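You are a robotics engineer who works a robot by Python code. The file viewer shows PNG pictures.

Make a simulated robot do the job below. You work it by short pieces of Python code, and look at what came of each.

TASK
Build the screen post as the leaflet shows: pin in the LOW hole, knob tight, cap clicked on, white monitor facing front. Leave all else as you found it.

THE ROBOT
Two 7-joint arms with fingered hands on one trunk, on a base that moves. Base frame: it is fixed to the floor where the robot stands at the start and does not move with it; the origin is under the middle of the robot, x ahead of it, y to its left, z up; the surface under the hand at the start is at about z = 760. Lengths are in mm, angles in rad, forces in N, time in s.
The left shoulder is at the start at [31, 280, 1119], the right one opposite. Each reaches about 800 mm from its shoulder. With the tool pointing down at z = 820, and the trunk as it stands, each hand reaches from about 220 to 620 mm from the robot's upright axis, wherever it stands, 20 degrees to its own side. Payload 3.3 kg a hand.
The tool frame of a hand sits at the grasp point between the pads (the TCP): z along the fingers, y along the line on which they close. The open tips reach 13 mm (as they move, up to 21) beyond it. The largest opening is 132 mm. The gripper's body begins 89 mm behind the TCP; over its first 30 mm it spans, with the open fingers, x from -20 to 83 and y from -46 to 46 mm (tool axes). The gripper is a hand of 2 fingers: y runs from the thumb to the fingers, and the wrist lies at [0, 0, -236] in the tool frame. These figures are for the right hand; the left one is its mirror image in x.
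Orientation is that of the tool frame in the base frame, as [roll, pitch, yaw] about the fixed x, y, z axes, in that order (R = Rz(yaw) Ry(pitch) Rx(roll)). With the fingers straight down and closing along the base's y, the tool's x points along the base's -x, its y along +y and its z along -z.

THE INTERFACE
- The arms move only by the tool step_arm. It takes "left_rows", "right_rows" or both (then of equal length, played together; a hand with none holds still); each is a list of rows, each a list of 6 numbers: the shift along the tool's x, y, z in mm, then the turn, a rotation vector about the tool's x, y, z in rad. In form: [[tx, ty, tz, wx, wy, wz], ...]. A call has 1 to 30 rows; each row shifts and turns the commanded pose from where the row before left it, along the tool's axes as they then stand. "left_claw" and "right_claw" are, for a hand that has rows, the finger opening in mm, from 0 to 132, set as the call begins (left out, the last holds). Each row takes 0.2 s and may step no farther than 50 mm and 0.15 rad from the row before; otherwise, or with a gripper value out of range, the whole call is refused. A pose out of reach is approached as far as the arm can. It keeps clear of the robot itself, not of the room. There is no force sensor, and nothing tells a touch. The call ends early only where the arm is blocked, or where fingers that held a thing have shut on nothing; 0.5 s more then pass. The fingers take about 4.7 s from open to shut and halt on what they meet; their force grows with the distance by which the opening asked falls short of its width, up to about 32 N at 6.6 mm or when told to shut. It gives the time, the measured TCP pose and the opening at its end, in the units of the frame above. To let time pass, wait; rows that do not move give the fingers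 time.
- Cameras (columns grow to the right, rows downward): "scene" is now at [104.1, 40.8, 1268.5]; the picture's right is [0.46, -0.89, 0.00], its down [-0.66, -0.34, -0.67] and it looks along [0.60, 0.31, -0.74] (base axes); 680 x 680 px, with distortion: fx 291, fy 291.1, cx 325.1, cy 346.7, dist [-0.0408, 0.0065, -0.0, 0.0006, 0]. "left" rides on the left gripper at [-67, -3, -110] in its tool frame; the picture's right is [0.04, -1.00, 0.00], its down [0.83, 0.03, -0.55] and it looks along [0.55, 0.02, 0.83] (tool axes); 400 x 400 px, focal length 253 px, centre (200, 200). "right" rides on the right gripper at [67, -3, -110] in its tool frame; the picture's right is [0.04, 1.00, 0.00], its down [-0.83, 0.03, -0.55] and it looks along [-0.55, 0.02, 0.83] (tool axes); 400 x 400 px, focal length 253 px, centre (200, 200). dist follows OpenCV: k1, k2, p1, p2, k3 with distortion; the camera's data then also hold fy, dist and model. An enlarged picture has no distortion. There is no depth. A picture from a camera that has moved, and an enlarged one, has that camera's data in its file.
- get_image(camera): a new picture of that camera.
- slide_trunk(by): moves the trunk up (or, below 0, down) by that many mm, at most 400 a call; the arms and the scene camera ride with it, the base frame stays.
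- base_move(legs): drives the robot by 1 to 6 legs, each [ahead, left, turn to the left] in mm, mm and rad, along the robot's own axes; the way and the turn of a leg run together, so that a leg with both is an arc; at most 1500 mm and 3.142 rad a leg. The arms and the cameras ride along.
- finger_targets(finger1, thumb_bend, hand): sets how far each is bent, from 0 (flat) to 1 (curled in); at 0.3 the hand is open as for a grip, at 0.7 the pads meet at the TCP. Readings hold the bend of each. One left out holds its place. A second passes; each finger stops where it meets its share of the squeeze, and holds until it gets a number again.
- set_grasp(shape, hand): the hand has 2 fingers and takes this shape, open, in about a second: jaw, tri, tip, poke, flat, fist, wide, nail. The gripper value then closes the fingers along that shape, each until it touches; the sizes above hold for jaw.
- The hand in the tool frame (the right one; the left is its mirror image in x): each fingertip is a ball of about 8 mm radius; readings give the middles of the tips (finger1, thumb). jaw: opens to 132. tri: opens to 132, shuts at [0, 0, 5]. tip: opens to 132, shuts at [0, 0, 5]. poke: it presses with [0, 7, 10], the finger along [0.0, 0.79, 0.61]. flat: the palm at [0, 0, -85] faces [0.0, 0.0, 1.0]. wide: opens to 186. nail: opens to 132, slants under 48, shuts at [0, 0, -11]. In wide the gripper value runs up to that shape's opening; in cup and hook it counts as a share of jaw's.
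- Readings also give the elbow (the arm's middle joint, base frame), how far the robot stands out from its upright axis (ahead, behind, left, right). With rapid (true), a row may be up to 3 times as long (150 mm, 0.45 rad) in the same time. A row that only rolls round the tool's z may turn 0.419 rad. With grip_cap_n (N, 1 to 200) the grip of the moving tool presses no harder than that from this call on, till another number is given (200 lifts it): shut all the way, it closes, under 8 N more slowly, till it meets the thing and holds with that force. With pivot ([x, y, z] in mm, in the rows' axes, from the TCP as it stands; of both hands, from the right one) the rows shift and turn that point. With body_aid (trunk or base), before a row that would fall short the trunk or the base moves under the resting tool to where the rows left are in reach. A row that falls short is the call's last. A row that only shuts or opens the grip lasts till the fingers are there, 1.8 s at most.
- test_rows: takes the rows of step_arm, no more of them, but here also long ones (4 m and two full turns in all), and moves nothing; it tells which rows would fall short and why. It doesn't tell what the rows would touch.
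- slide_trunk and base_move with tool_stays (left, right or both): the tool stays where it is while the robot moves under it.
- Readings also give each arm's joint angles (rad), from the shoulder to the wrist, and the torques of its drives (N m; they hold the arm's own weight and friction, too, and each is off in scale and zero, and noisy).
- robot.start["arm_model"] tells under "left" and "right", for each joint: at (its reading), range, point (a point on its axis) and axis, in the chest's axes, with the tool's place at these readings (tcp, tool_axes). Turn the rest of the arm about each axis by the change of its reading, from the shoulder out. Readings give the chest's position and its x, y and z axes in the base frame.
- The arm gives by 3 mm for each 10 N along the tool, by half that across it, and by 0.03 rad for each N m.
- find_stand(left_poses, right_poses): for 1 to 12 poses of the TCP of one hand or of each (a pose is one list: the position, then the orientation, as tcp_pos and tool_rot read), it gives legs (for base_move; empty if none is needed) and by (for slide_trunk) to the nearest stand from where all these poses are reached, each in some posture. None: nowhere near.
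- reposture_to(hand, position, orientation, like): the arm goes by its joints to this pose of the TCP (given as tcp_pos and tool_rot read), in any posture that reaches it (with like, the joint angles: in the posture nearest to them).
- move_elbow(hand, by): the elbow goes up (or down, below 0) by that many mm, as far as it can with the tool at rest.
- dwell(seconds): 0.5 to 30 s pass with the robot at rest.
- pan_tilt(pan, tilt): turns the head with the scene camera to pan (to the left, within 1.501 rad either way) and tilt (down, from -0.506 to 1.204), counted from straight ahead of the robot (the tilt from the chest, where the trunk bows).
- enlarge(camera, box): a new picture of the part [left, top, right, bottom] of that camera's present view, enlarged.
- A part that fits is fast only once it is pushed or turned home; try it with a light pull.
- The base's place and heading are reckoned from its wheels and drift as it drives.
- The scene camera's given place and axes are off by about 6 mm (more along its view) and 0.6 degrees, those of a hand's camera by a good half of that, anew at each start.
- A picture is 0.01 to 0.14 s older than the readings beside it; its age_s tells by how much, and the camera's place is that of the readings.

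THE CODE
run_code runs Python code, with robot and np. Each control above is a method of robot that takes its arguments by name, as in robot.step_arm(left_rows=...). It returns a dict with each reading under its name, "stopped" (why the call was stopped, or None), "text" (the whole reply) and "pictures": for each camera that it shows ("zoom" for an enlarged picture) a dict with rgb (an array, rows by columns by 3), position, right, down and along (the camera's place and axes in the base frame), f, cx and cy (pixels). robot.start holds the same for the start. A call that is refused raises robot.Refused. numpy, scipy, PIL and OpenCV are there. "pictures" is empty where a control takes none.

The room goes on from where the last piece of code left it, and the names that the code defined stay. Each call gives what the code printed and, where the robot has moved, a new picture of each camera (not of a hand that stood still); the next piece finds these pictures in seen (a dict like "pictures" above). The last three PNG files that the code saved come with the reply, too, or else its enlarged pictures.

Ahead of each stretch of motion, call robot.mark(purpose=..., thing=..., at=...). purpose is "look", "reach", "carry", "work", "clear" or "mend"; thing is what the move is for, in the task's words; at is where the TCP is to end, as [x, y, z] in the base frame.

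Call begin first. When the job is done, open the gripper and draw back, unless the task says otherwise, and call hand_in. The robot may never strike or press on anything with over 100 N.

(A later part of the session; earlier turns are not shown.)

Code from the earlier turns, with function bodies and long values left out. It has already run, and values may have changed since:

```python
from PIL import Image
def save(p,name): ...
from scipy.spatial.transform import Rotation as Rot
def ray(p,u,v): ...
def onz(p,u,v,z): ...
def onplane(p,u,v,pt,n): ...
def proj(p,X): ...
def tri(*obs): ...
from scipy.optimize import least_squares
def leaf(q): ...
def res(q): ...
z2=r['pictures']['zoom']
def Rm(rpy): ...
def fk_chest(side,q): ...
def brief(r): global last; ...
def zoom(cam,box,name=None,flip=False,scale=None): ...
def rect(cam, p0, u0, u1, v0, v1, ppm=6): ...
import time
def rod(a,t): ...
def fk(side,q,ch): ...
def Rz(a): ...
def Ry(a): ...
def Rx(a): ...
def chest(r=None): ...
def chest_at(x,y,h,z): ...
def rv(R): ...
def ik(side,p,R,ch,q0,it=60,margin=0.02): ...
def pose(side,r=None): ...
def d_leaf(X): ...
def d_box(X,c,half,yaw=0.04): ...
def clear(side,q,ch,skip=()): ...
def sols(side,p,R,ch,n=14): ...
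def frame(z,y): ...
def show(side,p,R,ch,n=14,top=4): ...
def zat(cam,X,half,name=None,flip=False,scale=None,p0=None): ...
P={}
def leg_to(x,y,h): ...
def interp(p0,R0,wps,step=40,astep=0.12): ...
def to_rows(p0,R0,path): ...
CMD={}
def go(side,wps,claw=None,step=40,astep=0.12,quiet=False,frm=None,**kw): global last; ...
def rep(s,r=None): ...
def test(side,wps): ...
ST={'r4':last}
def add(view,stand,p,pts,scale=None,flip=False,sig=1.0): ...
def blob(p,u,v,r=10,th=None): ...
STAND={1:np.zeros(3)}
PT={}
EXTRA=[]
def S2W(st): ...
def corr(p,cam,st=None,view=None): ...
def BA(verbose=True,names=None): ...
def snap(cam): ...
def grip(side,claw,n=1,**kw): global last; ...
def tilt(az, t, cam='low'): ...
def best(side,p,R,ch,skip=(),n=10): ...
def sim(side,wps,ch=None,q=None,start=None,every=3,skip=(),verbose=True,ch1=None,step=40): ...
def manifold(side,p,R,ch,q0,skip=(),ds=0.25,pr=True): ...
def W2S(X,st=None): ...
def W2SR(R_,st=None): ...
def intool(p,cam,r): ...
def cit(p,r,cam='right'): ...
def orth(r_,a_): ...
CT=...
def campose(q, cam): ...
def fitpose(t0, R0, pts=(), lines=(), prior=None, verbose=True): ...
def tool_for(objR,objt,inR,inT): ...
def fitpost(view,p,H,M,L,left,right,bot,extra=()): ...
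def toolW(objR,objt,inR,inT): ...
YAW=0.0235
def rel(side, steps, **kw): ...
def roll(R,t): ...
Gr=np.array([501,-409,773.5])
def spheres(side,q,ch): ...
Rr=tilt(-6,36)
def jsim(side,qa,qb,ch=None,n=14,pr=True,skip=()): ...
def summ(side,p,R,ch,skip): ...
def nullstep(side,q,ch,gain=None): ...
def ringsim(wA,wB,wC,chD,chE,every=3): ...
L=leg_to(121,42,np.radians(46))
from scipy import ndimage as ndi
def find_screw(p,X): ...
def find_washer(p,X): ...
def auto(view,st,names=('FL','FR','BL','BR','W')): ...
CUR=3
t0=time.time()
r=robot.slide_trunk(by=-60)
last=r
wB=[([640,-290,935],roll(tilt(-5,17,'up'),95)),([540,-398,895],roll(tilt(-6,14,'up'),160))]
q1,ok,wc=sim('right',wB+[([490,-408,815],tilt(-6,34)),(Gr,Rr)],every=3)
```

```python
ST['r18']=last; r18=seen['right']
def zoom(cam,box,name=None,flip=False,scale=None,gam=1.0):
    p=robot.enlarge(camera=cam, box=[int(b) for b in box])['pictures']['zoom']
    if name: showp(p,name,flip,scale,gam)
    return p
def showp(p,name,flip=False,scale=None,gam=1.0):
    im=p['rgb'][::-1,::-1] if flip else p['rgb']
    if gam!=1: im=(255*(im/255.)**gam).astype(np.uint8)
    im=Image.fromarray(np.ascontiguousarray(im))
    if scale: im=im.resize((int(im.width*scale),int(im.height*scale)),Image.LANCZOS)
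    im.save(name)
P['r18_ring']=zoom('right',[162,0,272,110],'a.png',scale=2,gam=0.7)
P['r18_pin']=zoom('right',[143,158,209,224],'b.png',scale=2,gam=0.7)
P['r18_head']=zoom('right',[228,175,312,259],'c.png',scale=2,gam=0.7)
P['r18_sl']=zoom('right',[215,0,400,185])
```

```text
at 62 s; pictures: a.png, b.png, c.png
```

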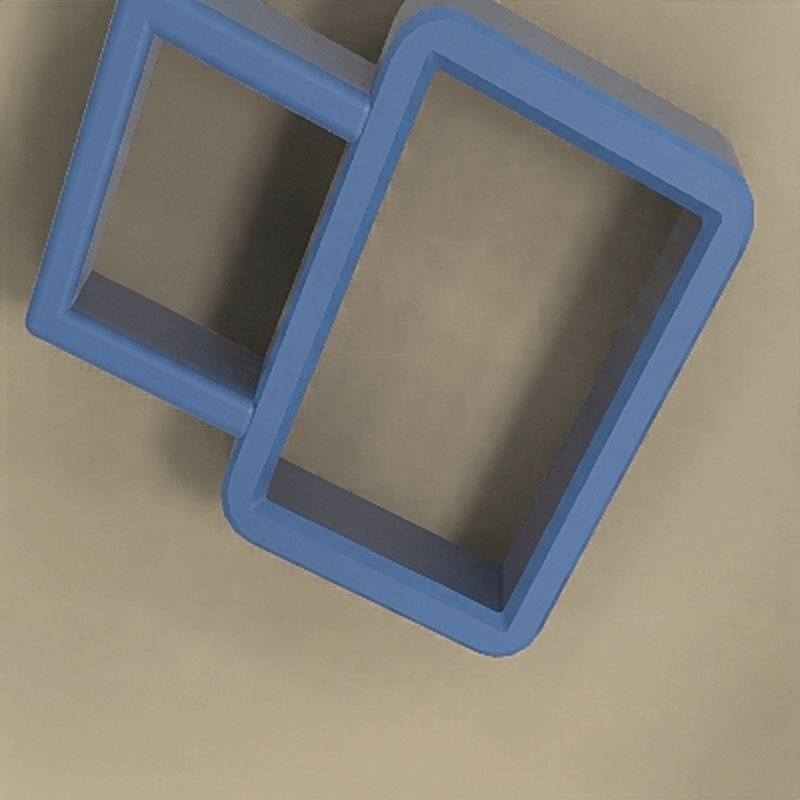

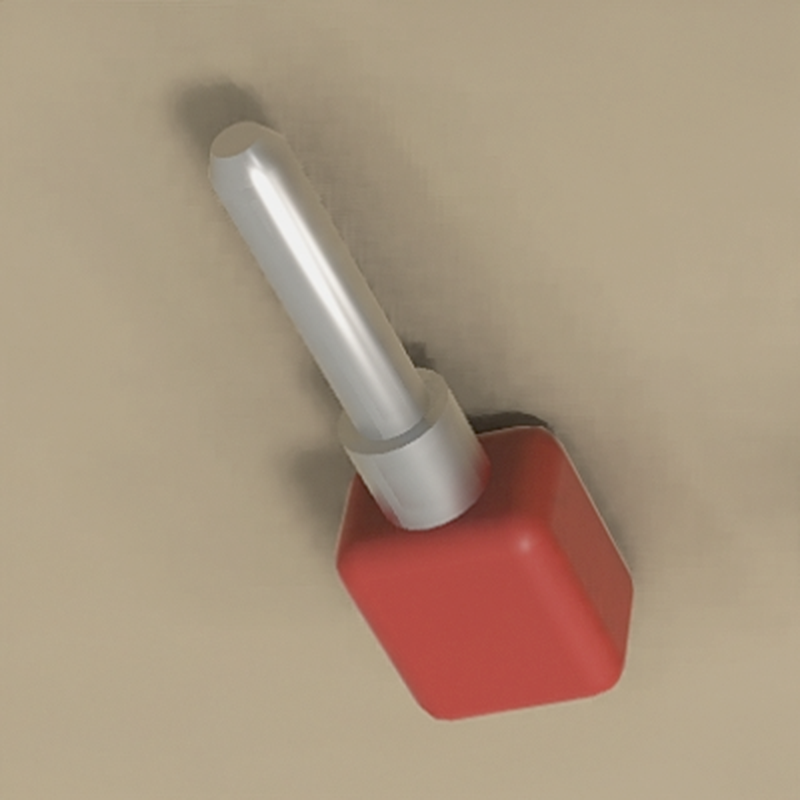

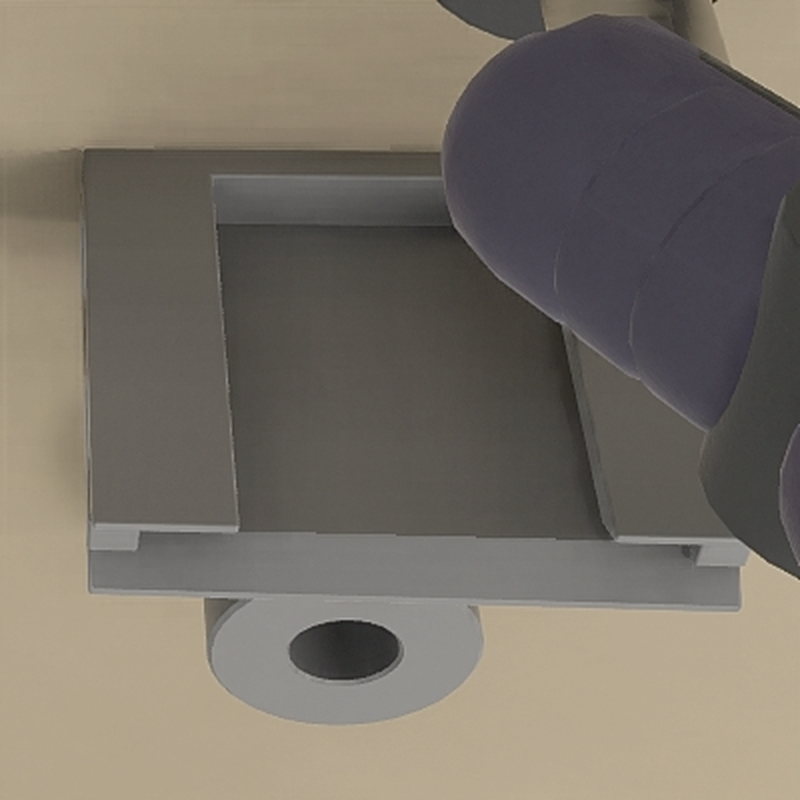

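```python
add('r18',3,P['r18_head'],dict(hub=(346.5,651.5)),sig=1.5)
add('r18',3,P['r18_pin'],dict(ptip=(239,140)),sig=1.5); add('s10',2,P['s10_parts'],dict(ptip=(433,226)),sig=1.5)
add('r18',3,P['r18_ring'],dict(g1=(433,50),g2=(724,215),g3=(509,631),g4=(253,510)),sig=1.5)
showp(P['r18_sl'],'a.png',scale=2,gam=0.6)
im=P['s10_parts']['rgb'][390:550,400:560]; Image.fromarray((255*(im/255.)**0.7).astype(np.uint8)).resize((800,800),Image.BICUBIC).save('b.png')
q=corr(P['r18_ring'],'right',3)
b=onz(q,499/2,565/2,760); print('inner bottom corner',b)
for z in (770,772,774): print(z,proj(q,[b[0],b[1],z])*2)
for z in (772,774):
    c=[onz(q,u/2,v/2,z) for u,v in [(433,50),(724,215),(509,631),(253,510)]]; print(np.mean(c,0),[np.linalg.norm(c[i]-c[i-1]).round(1) for i in range(4)],np.arctan2(*(c[2]-c[1]+c[3]-c[0])[[1,0]]))
```

```text
inner bottom corner [ 525.692 -385.945  760.   ]
770 [498.967 599.108]
772 [498.955 606.195]
774 [498.942 613.378]
[ 504.223 -396.606  772.   ] [np.float64(44.1), np.float64(31.5), np.float64(43.7), np.float64(31.4)] -0.13082788136928403
[ 503.693 -396.777  774.   ] [np.float64(43.7), np.float64(31.2), np.float64(43.3), np.float64(31.1)] -0.1308278813692842
at 62 s; pictures: a.png, b.png
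```

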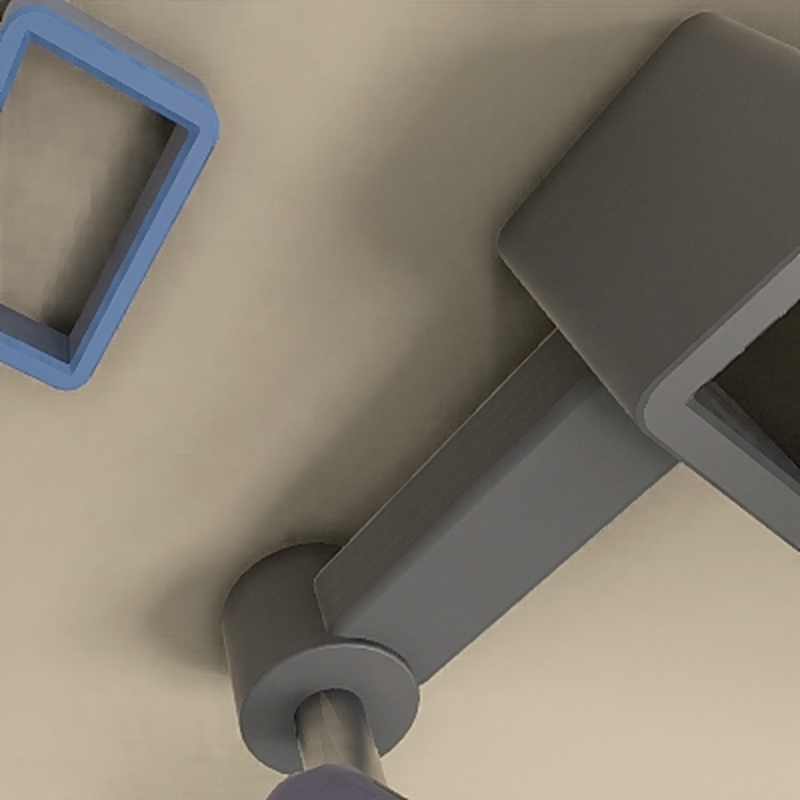

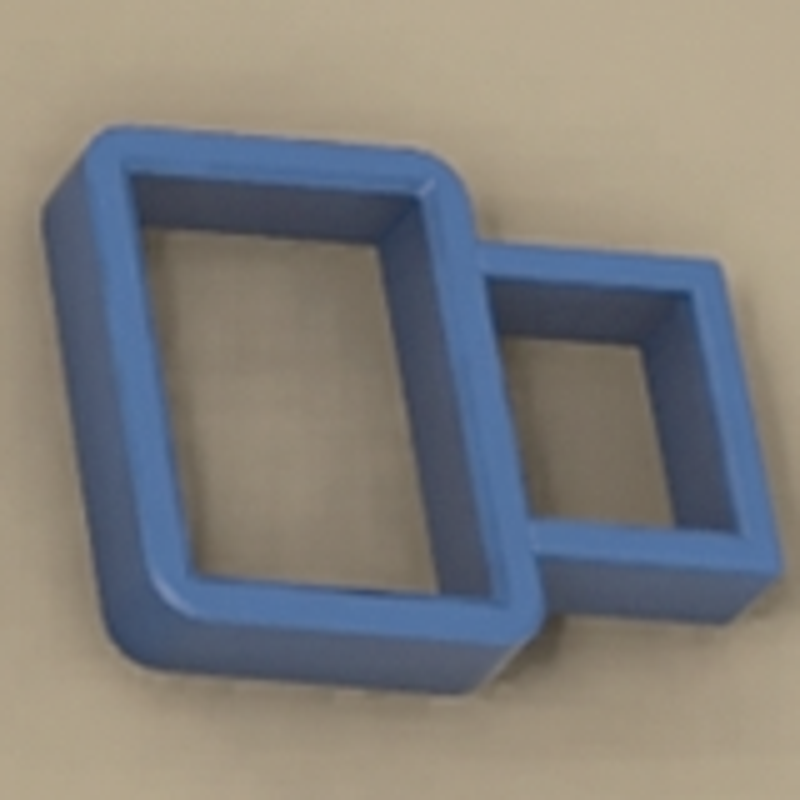

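```python
f5=lambda u,v:(400+u/5,390+v/5)
add('s10',2,P['s10_parts'],dict(g3=f5(119,160),g4=f5(433,181),g1=f5(510,607),g2=f5(181,583)))
EXTRA.append(lambda:np.diff([PT[n][2] for n in ('g1','g2','g3','g4')])/0.1)
BA(names=['g1','g2','g3','g4','ptip','hub','top','hL','W'])
c=[PT[n] for n in ('g1','g2','g3','g4')]; RC=np.mean(c,0); ryaw=np.arctan2(*(c[2]-c[1]+c[3]-c[0])[[1,0]]); print(RC,ryaw,[np.linalg.norm(c[i]-c[i-1]).round(1) for i in range(4)])
q=corr(P['r18_ring'],'right',3,'r18')
for n,uv,z in [('front outer',(648,445),RC[2]-.5),('loop outer',(70,160),RC[2]-2.5),('loop side',(130,385),RC[2]-2.5),('side',(370,603),RC[2]-.5)]: print(n,Rz(-ryaw)@(onz(q,uv[0]/2,uv[1]/2,z)-RC))
q=corr(r18,'right',3,'r18'); print('table edge',onz(q,131.5,0,760),onz(q,121,267,760))
o1,d1=ray(q,86,330); o2,d2=ray(corr(z2,'scene',0,'s1'),360,120); s=np.linalg.solve(np.array([d1[:2],-d2[:2]]).T,(o2-o1)[:2]); print('room corner',o1+s[0]*d1)
```

```text
right [-0.525 -1.781 -1.047  0.002  0.004  0.006]
scene [ 0.053 -2.447  0.088  0.     0.002  0.007]
left [-0.  0. -0.  0. -0. -0.]
{1: array([0., 0., 0.]), 0: array([-0.674, -8.674, -0.015]), 2: array([ 0.701, -2.081, -0.002]), 3: array([ 1.762, -1.476, -0.003])}
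W [714.3 157.3 764.6] [0.5 0.5 0.7]
g1 [ 480.2 -408.7  774.9] [1.2 1.  1.6]
g2 [ 484.4 -377.8  774.9] [1.2 1.  1.6]
g3 [ 527.1 -383.7  774.9] [1.3 0.9 1.6]
g4 [ 523.2 -414.5  774.9] [1.3 1.  1.6]
hL [715.2  -0.7 905.1] [0.6 0.5 0.8]
hub [ 691.4 -278.2  795.9] [0.9 0.7 0.9]
ptip [ 638.7 -424.2  768.1] [1.8 0.9 1.8]
top [ 729.6    0.2 1170.2] [1.5 0.7 1.4]
rms 0.45 []
[ 503.743 -396.146  774.908] -0.13600645785693433 [np.float64(43.5), np.float64(31.2), np.float64(43.1), np.float64(31.0)]
front outer [-1.153 19.644 -0.5  ]
loop outer [  0.69  -43.901  -2.5  ]
loop side [ 16.833 -31.806  -2.5  ]
side [25.56   0.297 -0.5  ]
table edge [ 496.625 -471.743  760.   ] [ 907.933 -461.92   760.   ]
room corner [ 886.723 -479.294  878.883]
at 62 s; pictures: none, as the robot has not moved
```

```python
def now(side,view=None):
    return campose(corr(snap(side),side,CUR,view),side)
def goW(side,wps,view=None,**kw):
    r=go(side,wps,frm=now(side,view),quiet=True,**kw); t,R=now(side)
    print(side,'t',r['time'],t.round(1),'err',(t-CMD[side][0]).round(1),rv(R@CMD[side][1].T).round(3),'w',r[side+'_gripper_width'],'elb',r[side+'_elbow'],'\n   q',r[side+'_joint angles'],'tq',r[side+'_joint torques'],'chest z',r['chest position'][2],clear(side,np.array(r[side+'_joint angles']),chest(r)))
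    return r
ryaw=-0.134; RC=np.array([503.9,-396.3,760.]); Rr=tilt(np.degrees(ryaw),37)
Gr=RC+Rz(ryaw)@[0,-12.2,9.3]-Rr[:,2]*5; print(Gr,now('right','r18')[0],pose('right')[0])
robot.mark(purpose="reach", thing="blue cable ring", at=W2S(Gr).tolist())
goW('right',[(Gr+[2,0,62],tilt(-8,30)),(Gr+[-8,1,22],Rr,20)],view='r18',astep=0.12)
ST['r19']=last; P['r19']=zoom('right',[90,60,310,280],'a.png',scale=2,gam=0.7)
```

```text
[ 499.288 -407.989  773.293] [ 538.333 -397.028  893.404] [ 538.6 -396.8  893.7]
right t 64.0 [ 491.6 -403.5  794.4] err [ 0.3  3.5 -0.9] [-0.002  0.     0.003] w 80.3 elb [428.5, -341.4, 1206.5] 
   q [-0.367, 0.895, -1.885, 1.103, 1.108, -0.761, 0.731] tq [-5.26, 9.37, -1.91, 0.44, 0.41, -0.27, -0.14] chest z 1393.4 (16, 'table', 'fing')
at 64 s; pictures: scene, right, a.png
```

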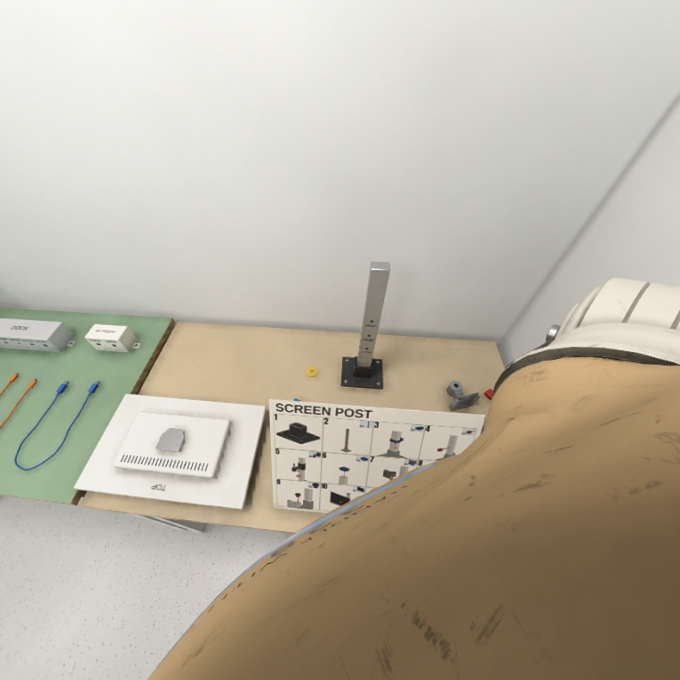

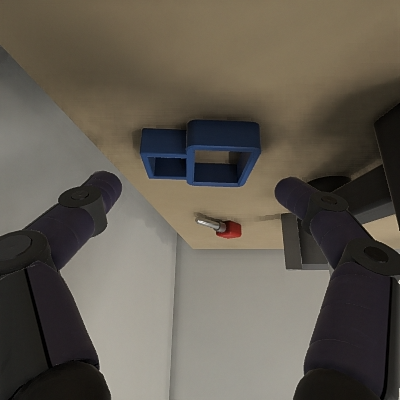

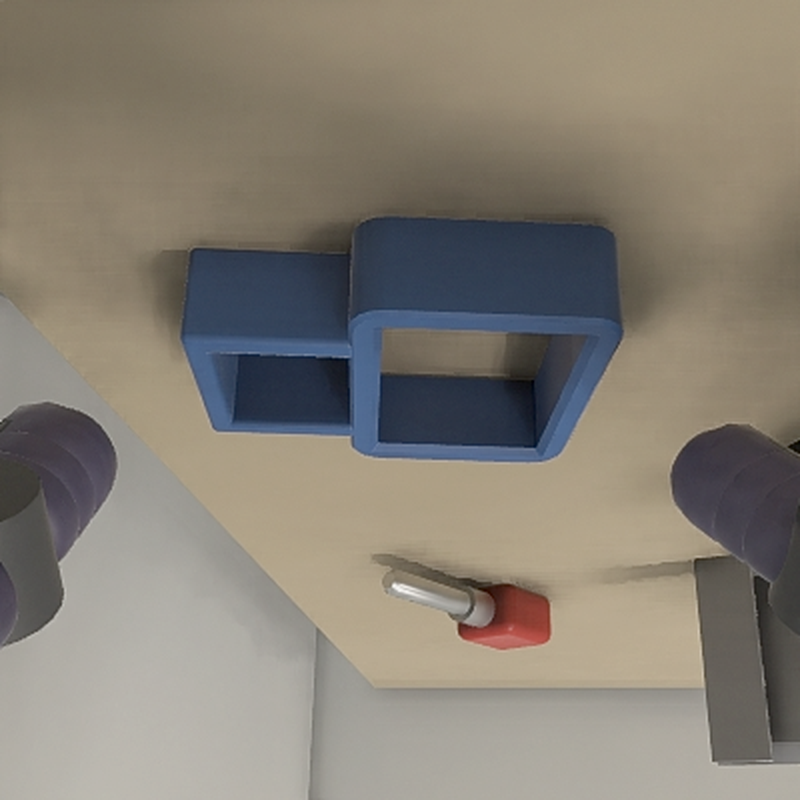

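```python
q=corr(P['r19'],'right',3); print([ (proj(q,PT[n])*2).round() for n in('g1','g2','g3','g4','ptip')])
add('r19',3,P['r19'],dict(g1=(372,323),g2=(600,331),g3=(543,456),g4=(370,451),ptip=(388,580)),sig=1.0)
P['r19_pin']=zoom('right',[185,192,251,258],'b.png',scale=2,gam=.7)
BA(names=['g1','g2','g3','g4','ptip'])
q=corr(P['r19'],'right',3,'r19'); c=[PT[n] for n in ('g1','g2','g3','g4')]; RCt=np.mean(c,0); ryaw=np.arctan2(*(c[2]-c[1]+c[3]-c[0])[[1,0]]); print(RCt,ryaw)
n_=Rz(ryaw)@[1,0,0]; zb_=onplane(q,490/2,219/2,RCt-n_*25.5,n_)[2]; print('ring bottom',zb_,'loop',onplane(q,270/2,250/2,RCt-n_*16.5,n_)[2],onplane(q,270/2,345/2,RCt-n_*15,n_)[2])
o1,d1=ray(q,312/2,750/2); s=np.linalg.solve(np.array([d1[:2],-d2[:2]]).T,(o2-o1)[:2]); print('room corner',o1+s[0]*d1)
Rr=tilt(np.degrees(ryaw),37); Gr=np.array([RCt[0],RCt[1],(zb_+760)/2])+Rz(ryaw)@[0,-12.2,9.3]-Rr[:,2]*5; print(Gr)
if np.linalg.norm(Gr-[499.3,-408,773.3])<3:
    goW('right',[(Gr,Rr,8)],view='r19')
    P['r20']=zoom('right',[90,90,310,310],'a.png',scale=2,gam=0.7)
```

```text
[array([359., 327.]), array([585., 336.]), array([530., 456.]), array([360., 452.]), array([381., 582.])]
right [-0.786 -1.69  -0.618  0.003  0.004  0.006]
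scene [-0.227 -2.404  0.886  0.     0.002  0.008]
left [ 0.  0. -0.  0.  0. -0.]
{1: array([0., 0., 0.]), 0: array([-0.486, -8.232, -0.015]), 2: array([ 0.66 , -2.062, -0.002]), 3: array([ 1.641, -1.559, -0.003])}
g1 [ 480.3 -408.   774.5] [1.2 1.  0.8]
g2 [ 484.5 -377.   774.5] [1.2 0.9 0.8]
g3 [ 527.3 -382.9  774.6] [1.2 0.9 0.8]
g4 [ 523.4 -413.9  774.6] [1.3 0.9 0.8]
ptip [ 638.9 -423.6  767.5] [1.5 0.8 1. ]
rms 0.46 []
[ 503.851 -395.444  774.564] -0.1355554925530938
ring bottom 759.529722557075 loop 759.6663028211669 774.615305262909
room corner [ 922.619 -499.326  793.43 ]
[ 499.221 -407.125  773.058]
right t 65.0 [ 500.3 -407.2  774.1] err [ 1.  -0.1  1. ] [-0.002 -0.002 -0.003] w 80.2 elb [416.8, -337.3, 1194.8] 
   q [-0.365, 0.838, -1.84, 0.958, 0.991, -0.712, 0.838] tq [-6.1, 8.54, -1.59, 0.24, 0.38, -0.2, -0.2] chest z 1393.4 (-5, 'table', 'fing')
at 65 s; pictures: scene, right, b.png, a.png
```

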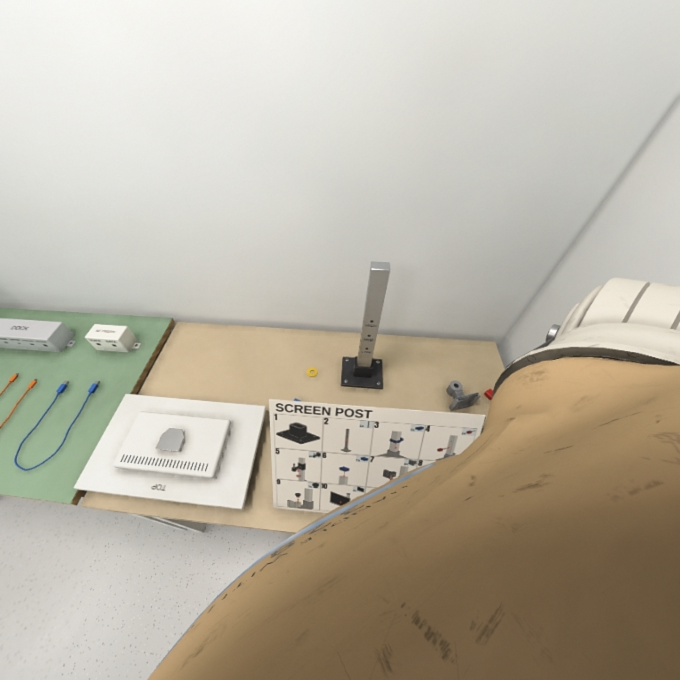

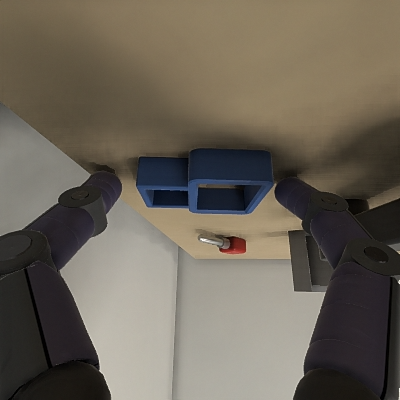

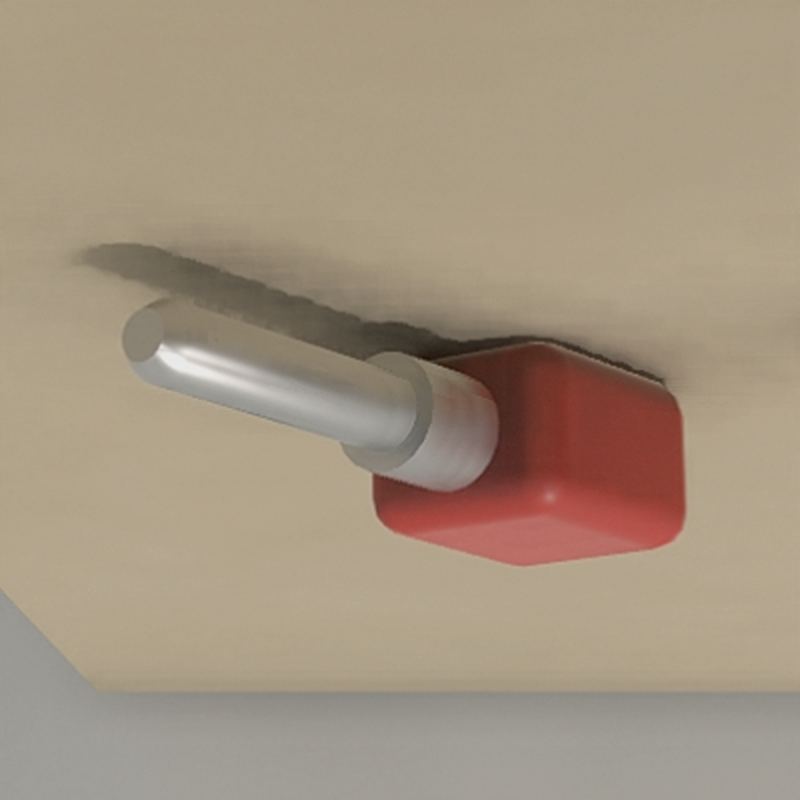

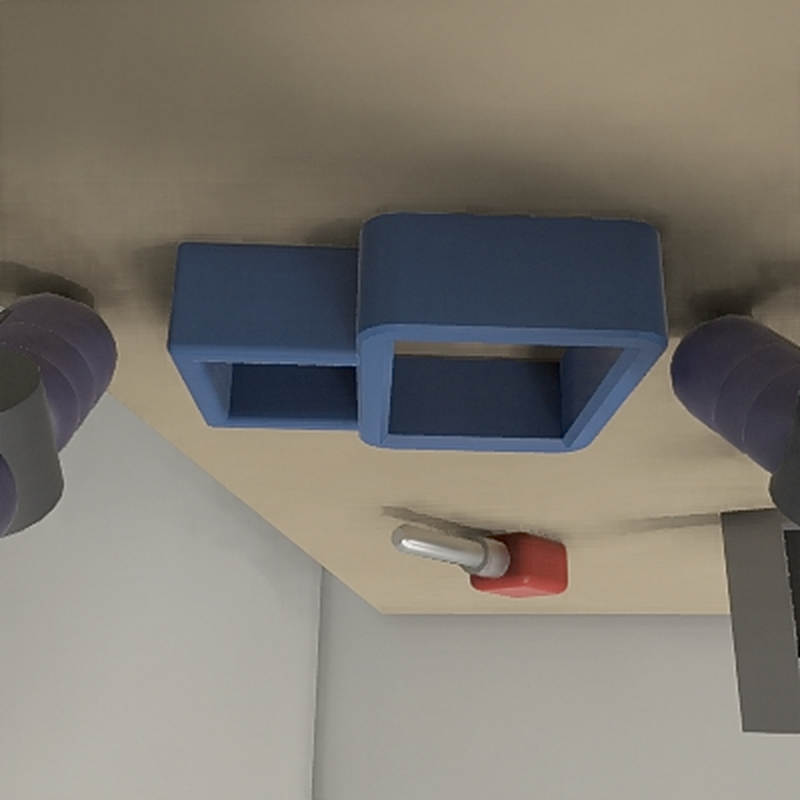

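```python
grip('right',0); rep('right')
P['r21']=zoom('right',[110,100,290,280],'a.png',scale=2,gam=0.7)
FING=[60]
wC=[([505,-405,860],tilt(-5,32)),([640,-280,980],tilt(35,32)),([730,-110,1170],tilt(80,36)),([741,-1,1205],tilt(91,37))]
q4,ok,wc=sim('right',wC,every=4)
ms=manifold('right',[741,-1,1205],tilt(91,37),chest(),q4)
print(); ms2=manifold('right',[741,-1,850],tilt(91,37),chest(),[0.6,1.2,-1.2,0.8,-0.5,0.5,2])
```

```text
stop None w 55.1 [[-0.1, 34.6, 4.9], [0.2, -36.6, 3.4]] [0.54, 0.53]
right t 66.7 [ 500.4 -407.3  773.5] [-3.14, 0.645, 3.007] err [ 1.2 -0.2  0.4] [-0.001  0.001  0.   ] w 55.1 elb [418.6, -339.5, 1201.9] 
   q [-0.363, 0.841, -1.838, 0.963, 0.988, -0.712, 0.838] tq [-5.46, 8.81, -1.69, -0.17, 0.44, -0.26, -0.1] chest [119.7, 42.0, 1393.4] (-5, 'table', 'fing')
0 [ 502. -409.  802.] True [-0.35  0.97 -1.88  1.18  1.08 -0.73  0.73] elb [ 444. -351. 1219.] (21, 'slider', 'fing')
4 [ 550. -363.  900.] True [-0.22  1.38 -1.99  1.71  1.22 -0.53  0.29] elb [ 515. -360. 1316.] (37, 'slider', 'fing')
8 [ 640. -280.  980.] True [-0.    1.81 -1.77  1.92  0.76 -0.15  0.05] elb [ 537. -349. 1436.] (78, 'rwall', 'wrist')
12 [ 691. -183. 1089.] True [-0.01  2.15 -1.33  1.99  0.41  0.23 -0.04] elb [ 525. -319. 1529.] (133, 'rwall', 'upper')
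16 [ 734.  -74. 1182.] True [-0.16  2.27 -0.79  1.8   0.25  0.61  0.01] elb [ 536. -274. 1560.] (40, 'post', 'fing')
18 [ 741.   -1. 1205.] True [-0.34  2.31 -0.49  1.71  0.21  0.68  0.08] elb [ 554. -240. 1560.] (21, 'post', 'fing')
worst (16, 'post', 'fing') n 19
   [-0.57  2.51 -0.73  1.66  0.78  0.6   0.34] [ 564. -175. 1572.] (21, 'post', 'fing')
   [-0.48  2.45 -0.65  1.68  0.59  0.64  0.25] [ 560. -197. 1571.] (21, 'post', 'fing')
   [-0.41  2.38 -0.57  1.7   0.4   0.66  0.17] [ 556. -219. 1567.] (21, 'post', 'fing')
   [-0.34  2.31 -0.49  1.71  0.21  0.68  0.08] [ 554. -240. 1560.] (21, 'post', 'fing')
   [-0.28  2.23 -0.4   1.71  0.01  0.68 -0.01] [ 554. -258. 1548.] (21, 'post', 'fing')
   [-0.23  2.15 -0.32  1.71 -0.18  0.68 -0.1 ] [ 554. -275. 1534.] (21, 'post', 'fing')
   [-0.19  2.06 -0.22  1.7  -0.38  0.66 -0.18] [ 556. -288. 1517.] (21, 'post', 'fing')
   [-0.17  1.97 -0.11  1.69 -0.56  0.64 -0.27] [ 559. -298. 1498.] (21, 'post', 'fing')
   [-0.18  1.89  0.01  1.67 -0.73  0.61 -0.34] [ 563. -305. 1478.] (21, 'post', 'fing')
   [-0.23  1.82  0.17  1.65 -0.88  0.57 -0.41] [ 566. -308. 1460.] (21, 'post', 'fing')
   [-0.32  1.76  0.34  1.63 -0.99  0.54 -0.46] [ 569. -309. 1446.] (21, 'post', 'fing')
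   [-0.45  1.73  0.53  1.61 -1.07  0.51 -0.49] [ 572. -308. 1436.] (21, 'post', 'fing')
   [-0.6   1.7   0.72  1.6  -1.13  0.48 -0.51] [ 574. -307. 1428.] (21, 'post', 'fing')
   [-0.75  1.69  0.91  1.59 -1.17  0.47 -0.53] [ 575. -307. 1422.] (21, 'post', 'fing')
   [-0.91  1.68  1.09  1.58 -1.21  0.45 -0.55] [ 576. -306. 1417.] (21, 'post', 'fing')
   [-1.07  1.67  1.28  1.58 -1.24  0.44 -0.56] [ 577. -305. 1413.] (21, 'post', 'fing')

   [ 0.84  0.78 -2.53  0.5   0.72  0.57  0.24] [ 575. -173. 1231.] (0, 'post', 'fing')
   [ 0.87  0.82 -2.44  0.6   0.6   0.59  0.09] [ 581. -177. 1241.] (0, 'post', 'fing')
   [ 0.88  0.86 -2.32  0.67  0.46  0.61 -0.05] [ 584. -182. 1247.] (0, 'post', 'fing')
   [ 0.87  0.89 -2.18  0.71  0.32  0.62 -0.19] [ 585. -187. 1250.] (0, 'post', 'fing')
   [ 0.84  0.91 -2.04  0.74  0.17  0.64 -0.33] [ 585. -192. 1251.] (0, 'post', 'fing')
   [ 0.8   0.92 -1.89  0.75  0.03  0.64 -0.46] [ 583. -196. 1250.] (0, 'post', 'fing')
   [ 0.76  0.93 -1.73  0.75 -0.11  0.64 -0.59] [ 581. -198. 1247.] (0, 'post', 'fing')
   [ 0.72  0.92 -1.58  0.73 -0.25  0.63 -0.73] [ 579. -199. 1244.] (0, 'post', 'fing')
   [ 0.68  0.91 -1.43  0.69 -0.39  0.62 -0.86] [ 576. -197. 1239.] (0, 'post', 'fing')
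   [ 0.65  0.88 -1.29  0.64 -0.52  0.6  -1.  ] [ 574. -193. 1234.] (0, 'post', 'fing')
   [ 0.64  0.84 -1.16  0.56 -0.65  0.58 -1.14] [ 573. -185. 1230.] (0, 'post', 'fing')
   [ 0.66  0.8  -1.06  0.44 -0.77  0.56 -1.28] [ 572. -171. 1226.] (0, 'post', 'fing')
   [ 0.7   0.74 -1.06  0.3  -0.84  0.6  -1.38] [ 573. -153. 1225.] (0, 'post', 'fing')
   [ 0.75  0.68 -1.14  0.16 -0.84  0.68 -1.4 ] [ 572. -133. 1224.] (0, 'post', 'fing')
at 67 s; pictures: scene, right, a.png
```

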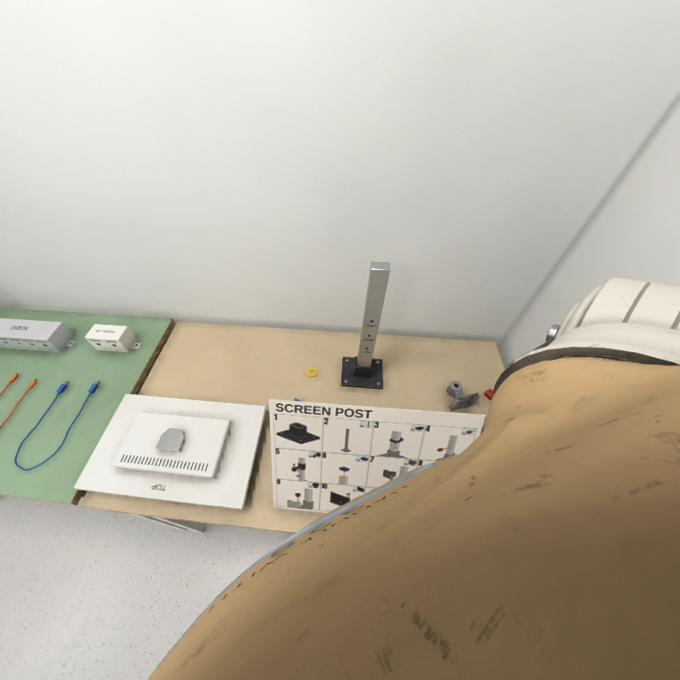

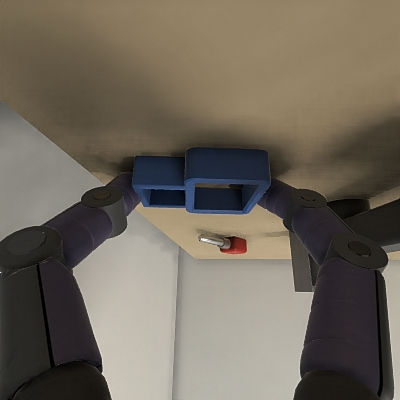

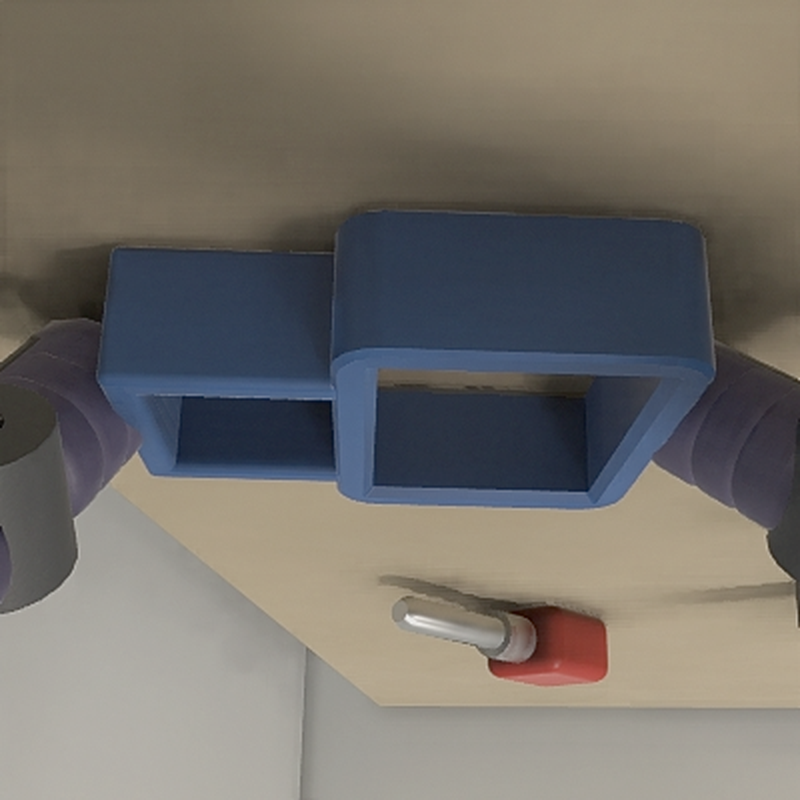

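```python
Rt=tilt(91.3,37)
for wC in ([([520,-405,850],tilt(0,33)),([690,-290,900],tilt(50,35)),([741,-120,1000],tilt(85,37)),([741,-60,1195],Rt),([741,-1,1200],Rt)],
           [([520,-405,850],tilt(0,33)),([680,-290,920],tilt(45,40)),([741,-130,1080],tilt(80,50)),([741,-55,1200],tilt(88,45)),([741,-1,1200],Rt)]):
    q4,ok,wc=sim('right',wC+[([741,-1,845],Rt)],every=3)
```

```text
0 [ 510. -408.  812.] True [-0.34  1.   -1.91  1.21  1.12 -0.7   0.68] elb [ 452. -353. 1227.] (20, 'slider', 'fing')
3 [ 562. -376.  862.] True [-0.21  1.25 -2.01  1.42  1.17 -0.49  0.42] elb [ 501. -356. 1282.] (-1, 'slider', 'fing')
6 [ 626. -333.  881.] True [-0.03  1.39 -2.    1.38  1.03 -0.2   0.27] elb [ 525. -350. 1314.] (21, 'slider', 'fing')
9 [ 690. -290.  900.] True [ 0.17  1.46 -1.94  1.24  0.82  0.17  0.14] elb [ 539. -343. 1333.] (41, 'rwall', 'wrist')
12 [ 716. -205.  950.] True [ 0.45  1.63 -1.74  1.44  0.33  0.4  -0.26] elb [ 544. -347. 1381.] (104, 'rwall', 'wrist')
15 [ 741. -120. 1000.] True [ 0.65  1.59 -1.39  1.42 -0.33  0.56 -0.63] elb [ 555. -335. 1379.] (83, 'post', 'fing')
18 [ 741.  -90. 1098.] True [ 0.8   1.7  -1.13  1.57 -0.75  0.53 -0.67] elb [ 543. -347. 1409.] (56, 'post', 'fing')
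21 [ 741.  -60. 1195.] True [ 0.94  1.59 -0.71  1.52 -1.34  0.47 -0.75] elb [ 558. -331. 1403.] (34, 'post', 'fing')
24 [ 741.   -1. 1161.] True [ 0.92  1.45 -0.74  1.55 -1.25  0.34 -0.65] elb [ 578. -303. 1377.] (0, 'post', 'fing')
27 [ 741.   -1. 1042.] True [ 0.66  1.38 -0.89  1.46 -0.87  0.33 -0.74] elb [ 579. -295. 1343.] (0, 'post', 'fing')
30 [741.  -1. 924.] True [ 0.57  1.12 -1.01  1.08 -0.7   0.38 -0.95] elb [ 579. -253. 1278.] (0, 'post', 'fing')
32 [741.  -1. 845.] True [ 0.66  0.81 -1.23  0.5  -0.62  0.63 -1.12] elb [ 572. -176. 1227.] (0, 'post', 'fing')
worst (-1, 'slider', 'fing') n 33
0 [ 510. -408.  812.] True [-0.34  1.   -1.91  1.21  1.12 -0.7   0.68] elb [ 452. -353. 1227.] (20, 'slider', 'fing')
3 [ 566. -372.  870.] True [-0.22  1.25 -2.01  1.43  1.22 -0.49  0.39] elb [ 501. -357. 1283.] (7, 'slider', 'fing')
6 [ 634. -323.  900.] True [-0.05  1.4  -2.    1.41  1.12 -0.2   0.23] elb [ 526. -352. 1320.] (25, 'rwall', 'wrist')
9 [ 690. -263.  947.] True [ 0.16  1.57 -1.92  1.42  0.93  0.15  0.06] elb [ 539. -350. 1364.] (43, 'rwall', 'wrist')
12 [ 721. -183. 1027.] True [ 0.3   1.76 -1.64  1.55  0.58  0.48 -0.16] elb [ 535. -354. 1419.] (87, 'rwall', 'wrist')
15 [ 741. -111. 1110.] True [ 0.31  1.87 -1.2   1.61  0.15  0.68 -0.3 ] elb [ 533. -349. 1453.] (72, 'post', 'fing')
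18 [ 741.  -55. 1200.] True [ 0.19  2.01 -0.72  1.71 -0.2   0.73 -0.25] elb [ 529. -333. 1501.] (30, 'post', 'fing')
21 [ 741.   -1. 1161.] True [-0.32  2.   -0.19  1.69 -0.32  0.59 -0.23] elb [ 569. -285. 1494.] (0, 'post', 'fing')
24 [ 741.   -1. 1042.] True [-0.98  1.93  0.13  1.54 -0.06  0.48 -0.29] elb [ 600. -258. 1429.] (0, 'post', 'fing')
25 [ 741.   -1. 1003.] False [-1.15  2.13 -0.13  1.47  0.44  0.44 -0.04] elb [ 616. -209. 1430.] (3, 'post', 'fing')
worst (0, 'post', 'fing') n 30
at 67 s; pictures: none, as the robot has not moved
```

```python
robot.mark(purpose="carry", thing="blue cable ring", at=[740,-2,840])
wC=[([500,-408,800],Rr,14),([520,-407,875],tilt(0,33)),([690,-285,910],tilt(50,33)),([741,-120,1000],tilt(85,37)),([741,-68,1196],tilt(91,43)),([741,-5,1200],tilt(91.3,40))]
q4,ok,wc=sim('right',wC+[([741,-1,1180],Rt),([741,-1,845],Rt)],every=4)
if ok:
    goW('right',wC,grip_cap_n=14); ST['r22']=last; print(last['right_fingertips'])
    P['r22']=zoom('right',[110,60,290,240],'a.png',scale=2,flip=True,gam=0.8)
    P['s22']=zat('scene',W2S([735,0,1185]),57,'b.png')
```

```text
0 [ 500. -409.  787.] True [-0.36  0.89 -1.86  1.06  1.04 -0.74  0.78] elb [ 428. -346. 1204.] (9, 'table', 'fing')
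4 [ 541. -392.  879.] True [-0.28  1.27 -2.    1.52  1.25 -0.55  0.42] elb [ 498. -362. 1289.] (20, 'rwall', 'wrist')
8 [ 626. -331.  897.] True [-0.04  1.47 -1.95  1.49  0.98 -0.18  0.22] elb [ 530. -352. 1337.] (34, 'rwall', 'wrist')
12 [ 698. -258.  925.] True [ 0.23  1.59 -1.78  1.41  0.57  0.25 -0.05] elb [ 542. -347. 1370.] (71, 'rwall', 'wrist')
16 [ 732. -148.  985.] True [ 0.45  1.64 -1.39  1.46 -0.09  0.51 -0.49] elb [ 549. -341. 1387.] (108, 'post', 'fing')
20 [ 741.  -94. 1098.] True [ 0.62  1.74 -1.08  1.57 -0.57  0.61 -0.62] elb [ 540. -349. 1420.] (59, 'post', 'fing')
24 [ 741.  -36. 1198.] True [ 0.56  1.65 -0.47  1.58 -1.1   0.56 -0.64] elb [ 554. -335. 1414.] (19, 'post', 'fing')
28 [ 741.   -1. 1106.] True [ 0.56  1.39 -0.51  1.52 -1.14  0.29 -0.72] elb [ 576. -302. 1351.] (0, 'post', 'fing')
32 [741.  -1. 957.] True [ 0.44  1.14 -0.67  1.17 -0.9   0.27 -1.01] elb [ 573. -267. 1279.] (0, 'post', 'fing')
35 [741.  -1. 845.] True [ 0.69  0.75 -1.16  0.34 -0.74  0.65 -1.26] elb [ 571. -156. 1223.] (0, 'post', 'fing')
worst (0, 'post', 'fing') n 36
right t 72.6 [ 736.6   -8.2 1200.1] err [-4.4 -3.2  0.1] [ 0.009 -0.006  0.002] w 55.5 elb [566.1, -319.0, 1388.7] 
   q [0.534, 1.518, -0.258, 1.611, -1.286, 0.417, -0.625] tq [6.2, 11.44, 6.55, -0.38, 0.67, 0.19, -0.1] chest z 1393.1 (21, 'post', 'fing')
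[[0.2, 35.8, 5.0], [0.0, -36.5, 5.3]]
at 73 s; pictures: scene, right, a.png, b.png
```

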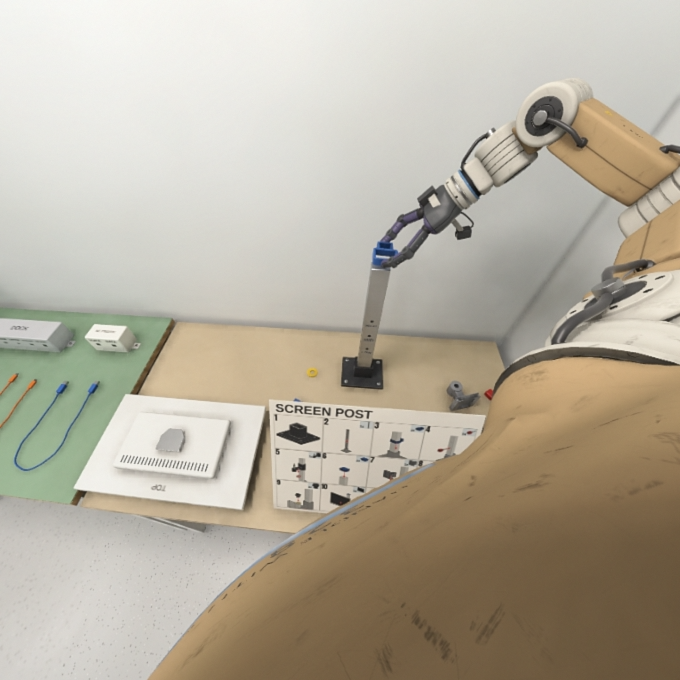

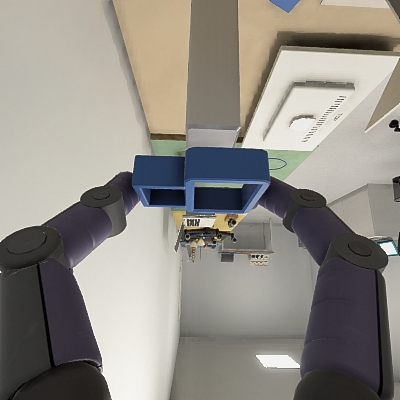

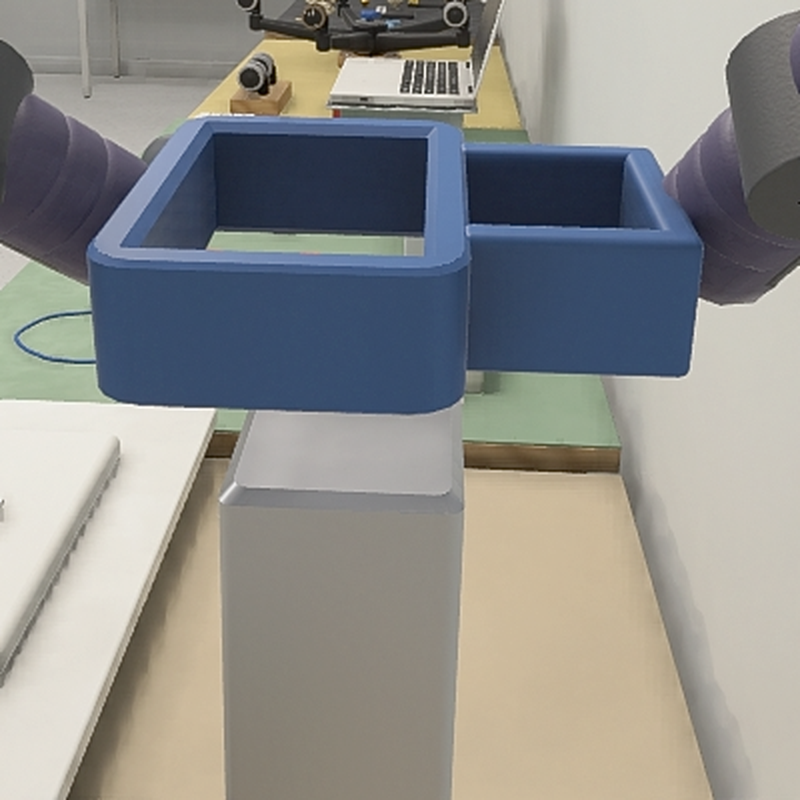

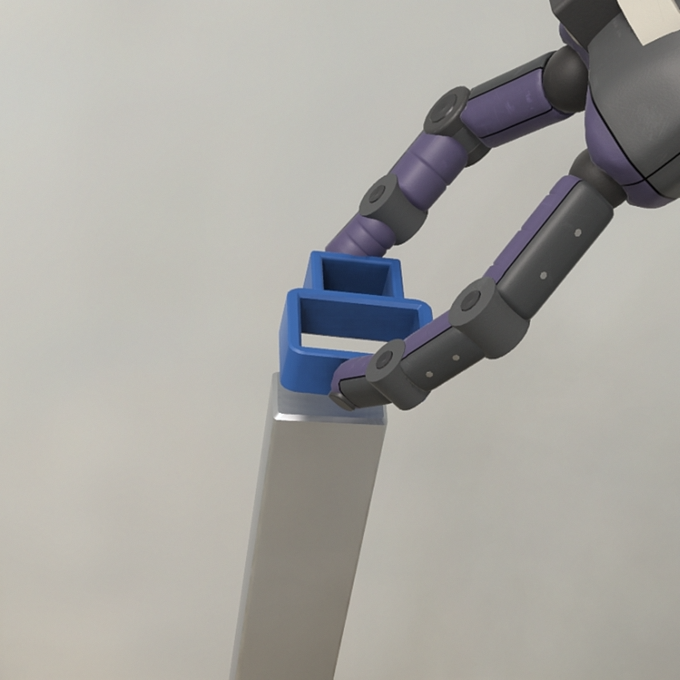

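```python
def relfit(cams,objs,obs,verbose=True):
    """cams {name:(pos sigma, rot sigma)}; objs {name:(t,R,prior6 or None if fixed)}; obs: (camname,pic,obj,kind,geom,u,v,sig)"""
    cn=list(cams); on=[k for k in objs if objs[k][2] is not None]
    def get(x):
        C={c:x[6*i:6*i+6] for i,c in enumerate(cn)}; O={k:(np.array(v[0],float),v[1]) for k,v in objs.items()}
        for i,k in enumerate(on):
            e=x[6*(len(cn)+i):6*(len(cn)+i)+6]; O[k]=(objs[k][0]+e[:3],Rot.from_rotvec(e[3:]).as_matrix()@objs[k][1])
        return C,O
    def adj(p,e):
        q=dict(p); q['position']=p['position']+e[:3]; R=Rot.from_rotvec(e[3:]).as_matrix()
        for k in('right','down','along'): q[k]=R@p[k]
        return q
    def f(x,lab=None):
        C,O=get(x); r=[]; cache={}
        for c,p,ob,kind,g,u,v,s in obs:
            if id(p) not in cache: cache[id(p)]=adj(p,C[c])
            q=cache[id(p)]; t,R=O[ob]; uv=proj(q,t+np.array(g,float)@R.T)
            if kind=='p': e=list((uv-(u,v))/s)
            elif kind=='l':
                d=(uv[1]-uv[0])/np.linalg.norm(uv[1]-uv[0]); e=[(d[0]*(v-uv[0][1])-d[1]*(u-uv[0][0]))/s]
            r+=e
            if lab is not None: lab.append((c,ob,kind,np.round(e,1).tolist()))
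        for i,c in enumerate(cn): r+=list(C[c]/np.repeat(cams[c],3))
        for i,k in enumerate(on): r+=list(x[6*(len(cn)+i):6*(len(cn)+i)+6]/np.array(objs[k][2]))
        return np.array(r)
    n=len(cn)+len(on); s=least_squares(f,np.zeros(6*n),x_scale=[1,1,1,.01,.01,.01]*n,loss='soft_l1',f_scale=2); lab=[]; f(s.x,lab)
    sd=np.sqrt(np.diag(np.linalg.pinv(s.jac.T@s.jac))); C,O=get(s.x)
    if verbose:
        print('big res',[(i,l) for i,l in enumerate(lab) if np.abs(l[3]).max()>2],'rms',np.sqrt(np.mean(np.concatenate([l[3] for l in lab])**2)).round(2))
        for c in cn: print(' cam',c,C[c].round(3))
        for i,k in enumerate(on): print(' obj',k,O[k][0].round(2),'rot',rv(O[k][1]).round(3),'sd',sd[6*(len(cn)+i):6*(len(cn)+i)+6].round(3))
    T={}
    for c,p,*_ in obs:
        if c in CT and c not in T: T[c]=campose(adj(p,C[c]),c)
    return O,T
def mk(cam,p,flip=False,scale=None,sig=0.8):
    q=corr(p,cam,CUR); sc=scale or (1 if cam=='scene' else 2); W=p['rgb'].shape[0]
    def cv(u,v): return (W-u/sc,W-v/sc) if flip else (u/sc,v/sc)
    def pt(ob,X,uv,s=sig): return [(cam,q,ob,'p',X,*cv(*uv),s)]
    def ln(ob,A,B,*uvs,s=sig): return [(cam,q,ob,'l',[A,B],*cv(*uv),s) for uv in uvs]
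    return pt,ln
TOP=np.array([729.5,-0.2,1171.]); RY=Rz(YAW)
pt,ln=mk('right',P['r22'],flip=True); sp,sl=mk('scene',P['s22'],sig=1.2)
obs=ln('post',[-9,-18,0],[9,-18,0],(245,486),(440,494))+ln('post',[-9,-20,-2],[9,-20,-2],(240,504),(440,513))+ln('post',[-14,-19,0],[-14,-19,-40],(220,505),(226,790))+ln('post',[14,-19,0],[14,-19,-40],(463,515),(451,790))+ln('post',[-12,-19,0],[-12,19,0],(236,483),(256,412))+ln('post',[12,-19,0],[12,19,0],(451,488),(448,412))
ringobs=lambda pt,ln:pt('ring',[-15.5,-21.6,15],(110,252))+pt('ring',[15.5,-21.6,15],(435,260))+pt('ring',[-15.5,21.6,15],(207,122))+pt('ring',[15.5,21.6,15],(436,127))+ln('ring',[-9,-25.5,0],[9,-25.5,0],(150,405),(400,415))+ln('ring',[-9,20.4,0.5],[9,20.4,0.5],(220,232),(420,238),s=2)
obs+=ringobs(pt,ln)
obs+=sp('ring',[15.5,21.6,15],(297,295))+sp('ring',[-15.5,21.6,15],(297,350))+sp('ring',[15.5,-21.6,15],(421,306))
obs+=sl('post',[-12,-9,0],[-12,9,0],(280,413),(378,418))+sl('post',[-14,-9,-2],[-14,9,-2],(280,421),(378,425))+sl('post',[13,20,0],[13,20,-99],(271,380),(231,670))+sl('post',[-13,-20,0],[-13,-20,-99],(385,428),(334,678))
O,T=relfit({'right':(2.5,.004),'scene':(1.5,.002)},{'post':(TOP,RY,None),'ring':(TOP+[-5,-3,15],RY,[20,20,20,.2,.2,.2])},obs)
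print(O['ring'][0]-TOP,rv(O['ring'][1]@RY.T))
```

```text
big res [(0, ('right', 'post', 'l', [3.0])), (1, ('right', 'post', 'l', [2.8])), (12, ('right', 'ring', 'p', [-2.6, 0.9])), (13, ('right', 'ring', 'p', [2.1, 0.5]))] rms 1.25
 cam right [-2.206  2.055  1.09  -0.003 -0.001  0.   ]
 cam scene [-0.451 -0.164  0.591  0.002 -0.    -0.   ]
 obj ring [ 723.52   -5.25 1188.06] rot [ 0.057 -0.013  0.016] sd [0.194 0.348 0.223 0.006 0.007 0.006]
[-5.98  -5.054 17.059] [ 0.057 -0.012 -0.007]
at 73 s; pictures: none, as the robot has not moved
```

```python
def moveobj(side,T,cur,targets,**kw):
    tt,RT=T[side]; inT=RT.T@(cur[0]-tt); inR=RT.T@cur[1]
    wps=[(*toolW(t[1],t[0],inR,inT),*t[2:]) for t in targets]
    t0,R0=now(side); r=go(side,wps,frm=(tt,RT),quiet=True,**kw); t1,R1=now(side)
    print(side,'t',r['time'],t1.round(1),'move err',((t1-t0)-(wps[-1][0]-tt)).round(1),rv(R1@R0.T@RT@wps[-1][1].T).round(3),'w',r[side+'_gripper_width'],'elb',r[side+'_elbow'],'\n   q',r[side+'_joint angles'],'tq',r[side+'_joint torques'],clear(side,np.array(r[side+'_joint angles']),chest(r)))
    return r
moveobj('right',T,O['ring'],[(TOP+[0,0,3.5],RY,6,0.03)])
P['r23']=zoom('right',[130,90,290,250],'a.png',scale=2,flip=True,gam=0.8)
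P['s23']=zat('scene',W2S([735,0,1175]),57)
def crop(p,box,name,k,gam=1.0):
    im=p['rgb'][box[1]:box[3],box[0]:box[2]]; im=(255*(im/255.)**gam).astype(np.uint8); Image.fromarray(im).resize((im.shape[1]*k,im.shape[0]*k),Image.BICUBIC).save(name)
    q=dict(p); q['rgb']=p['rgb'][box[1]:box[3],box[0]:box[2]]; q['cx']=p['cx']-box[0]; q['cy']=p['cy']-box[1]; return q
P['s23c']=crop(P['s23'],[205,240,470,505],'b.png',3,0.8)
```

```text
right t 74.1 [ 743.4   -3.2 1187. ] move err [ 0.7 -0.8  0.6] [-0.009 -0.001  0.002] w 55.5 elb [583.6, -294.4, 1371.7] 
   q [0.883, 1.401, -0.515, 1.504, -1.457, 0.305, -0.693] tq [6.51, 8.73, 6.57, 0.88, 0.66, 0.3, -0.07] (8, 'post', 'fing')
at 74 s; pictures: scene, right, a.png, b.png
```

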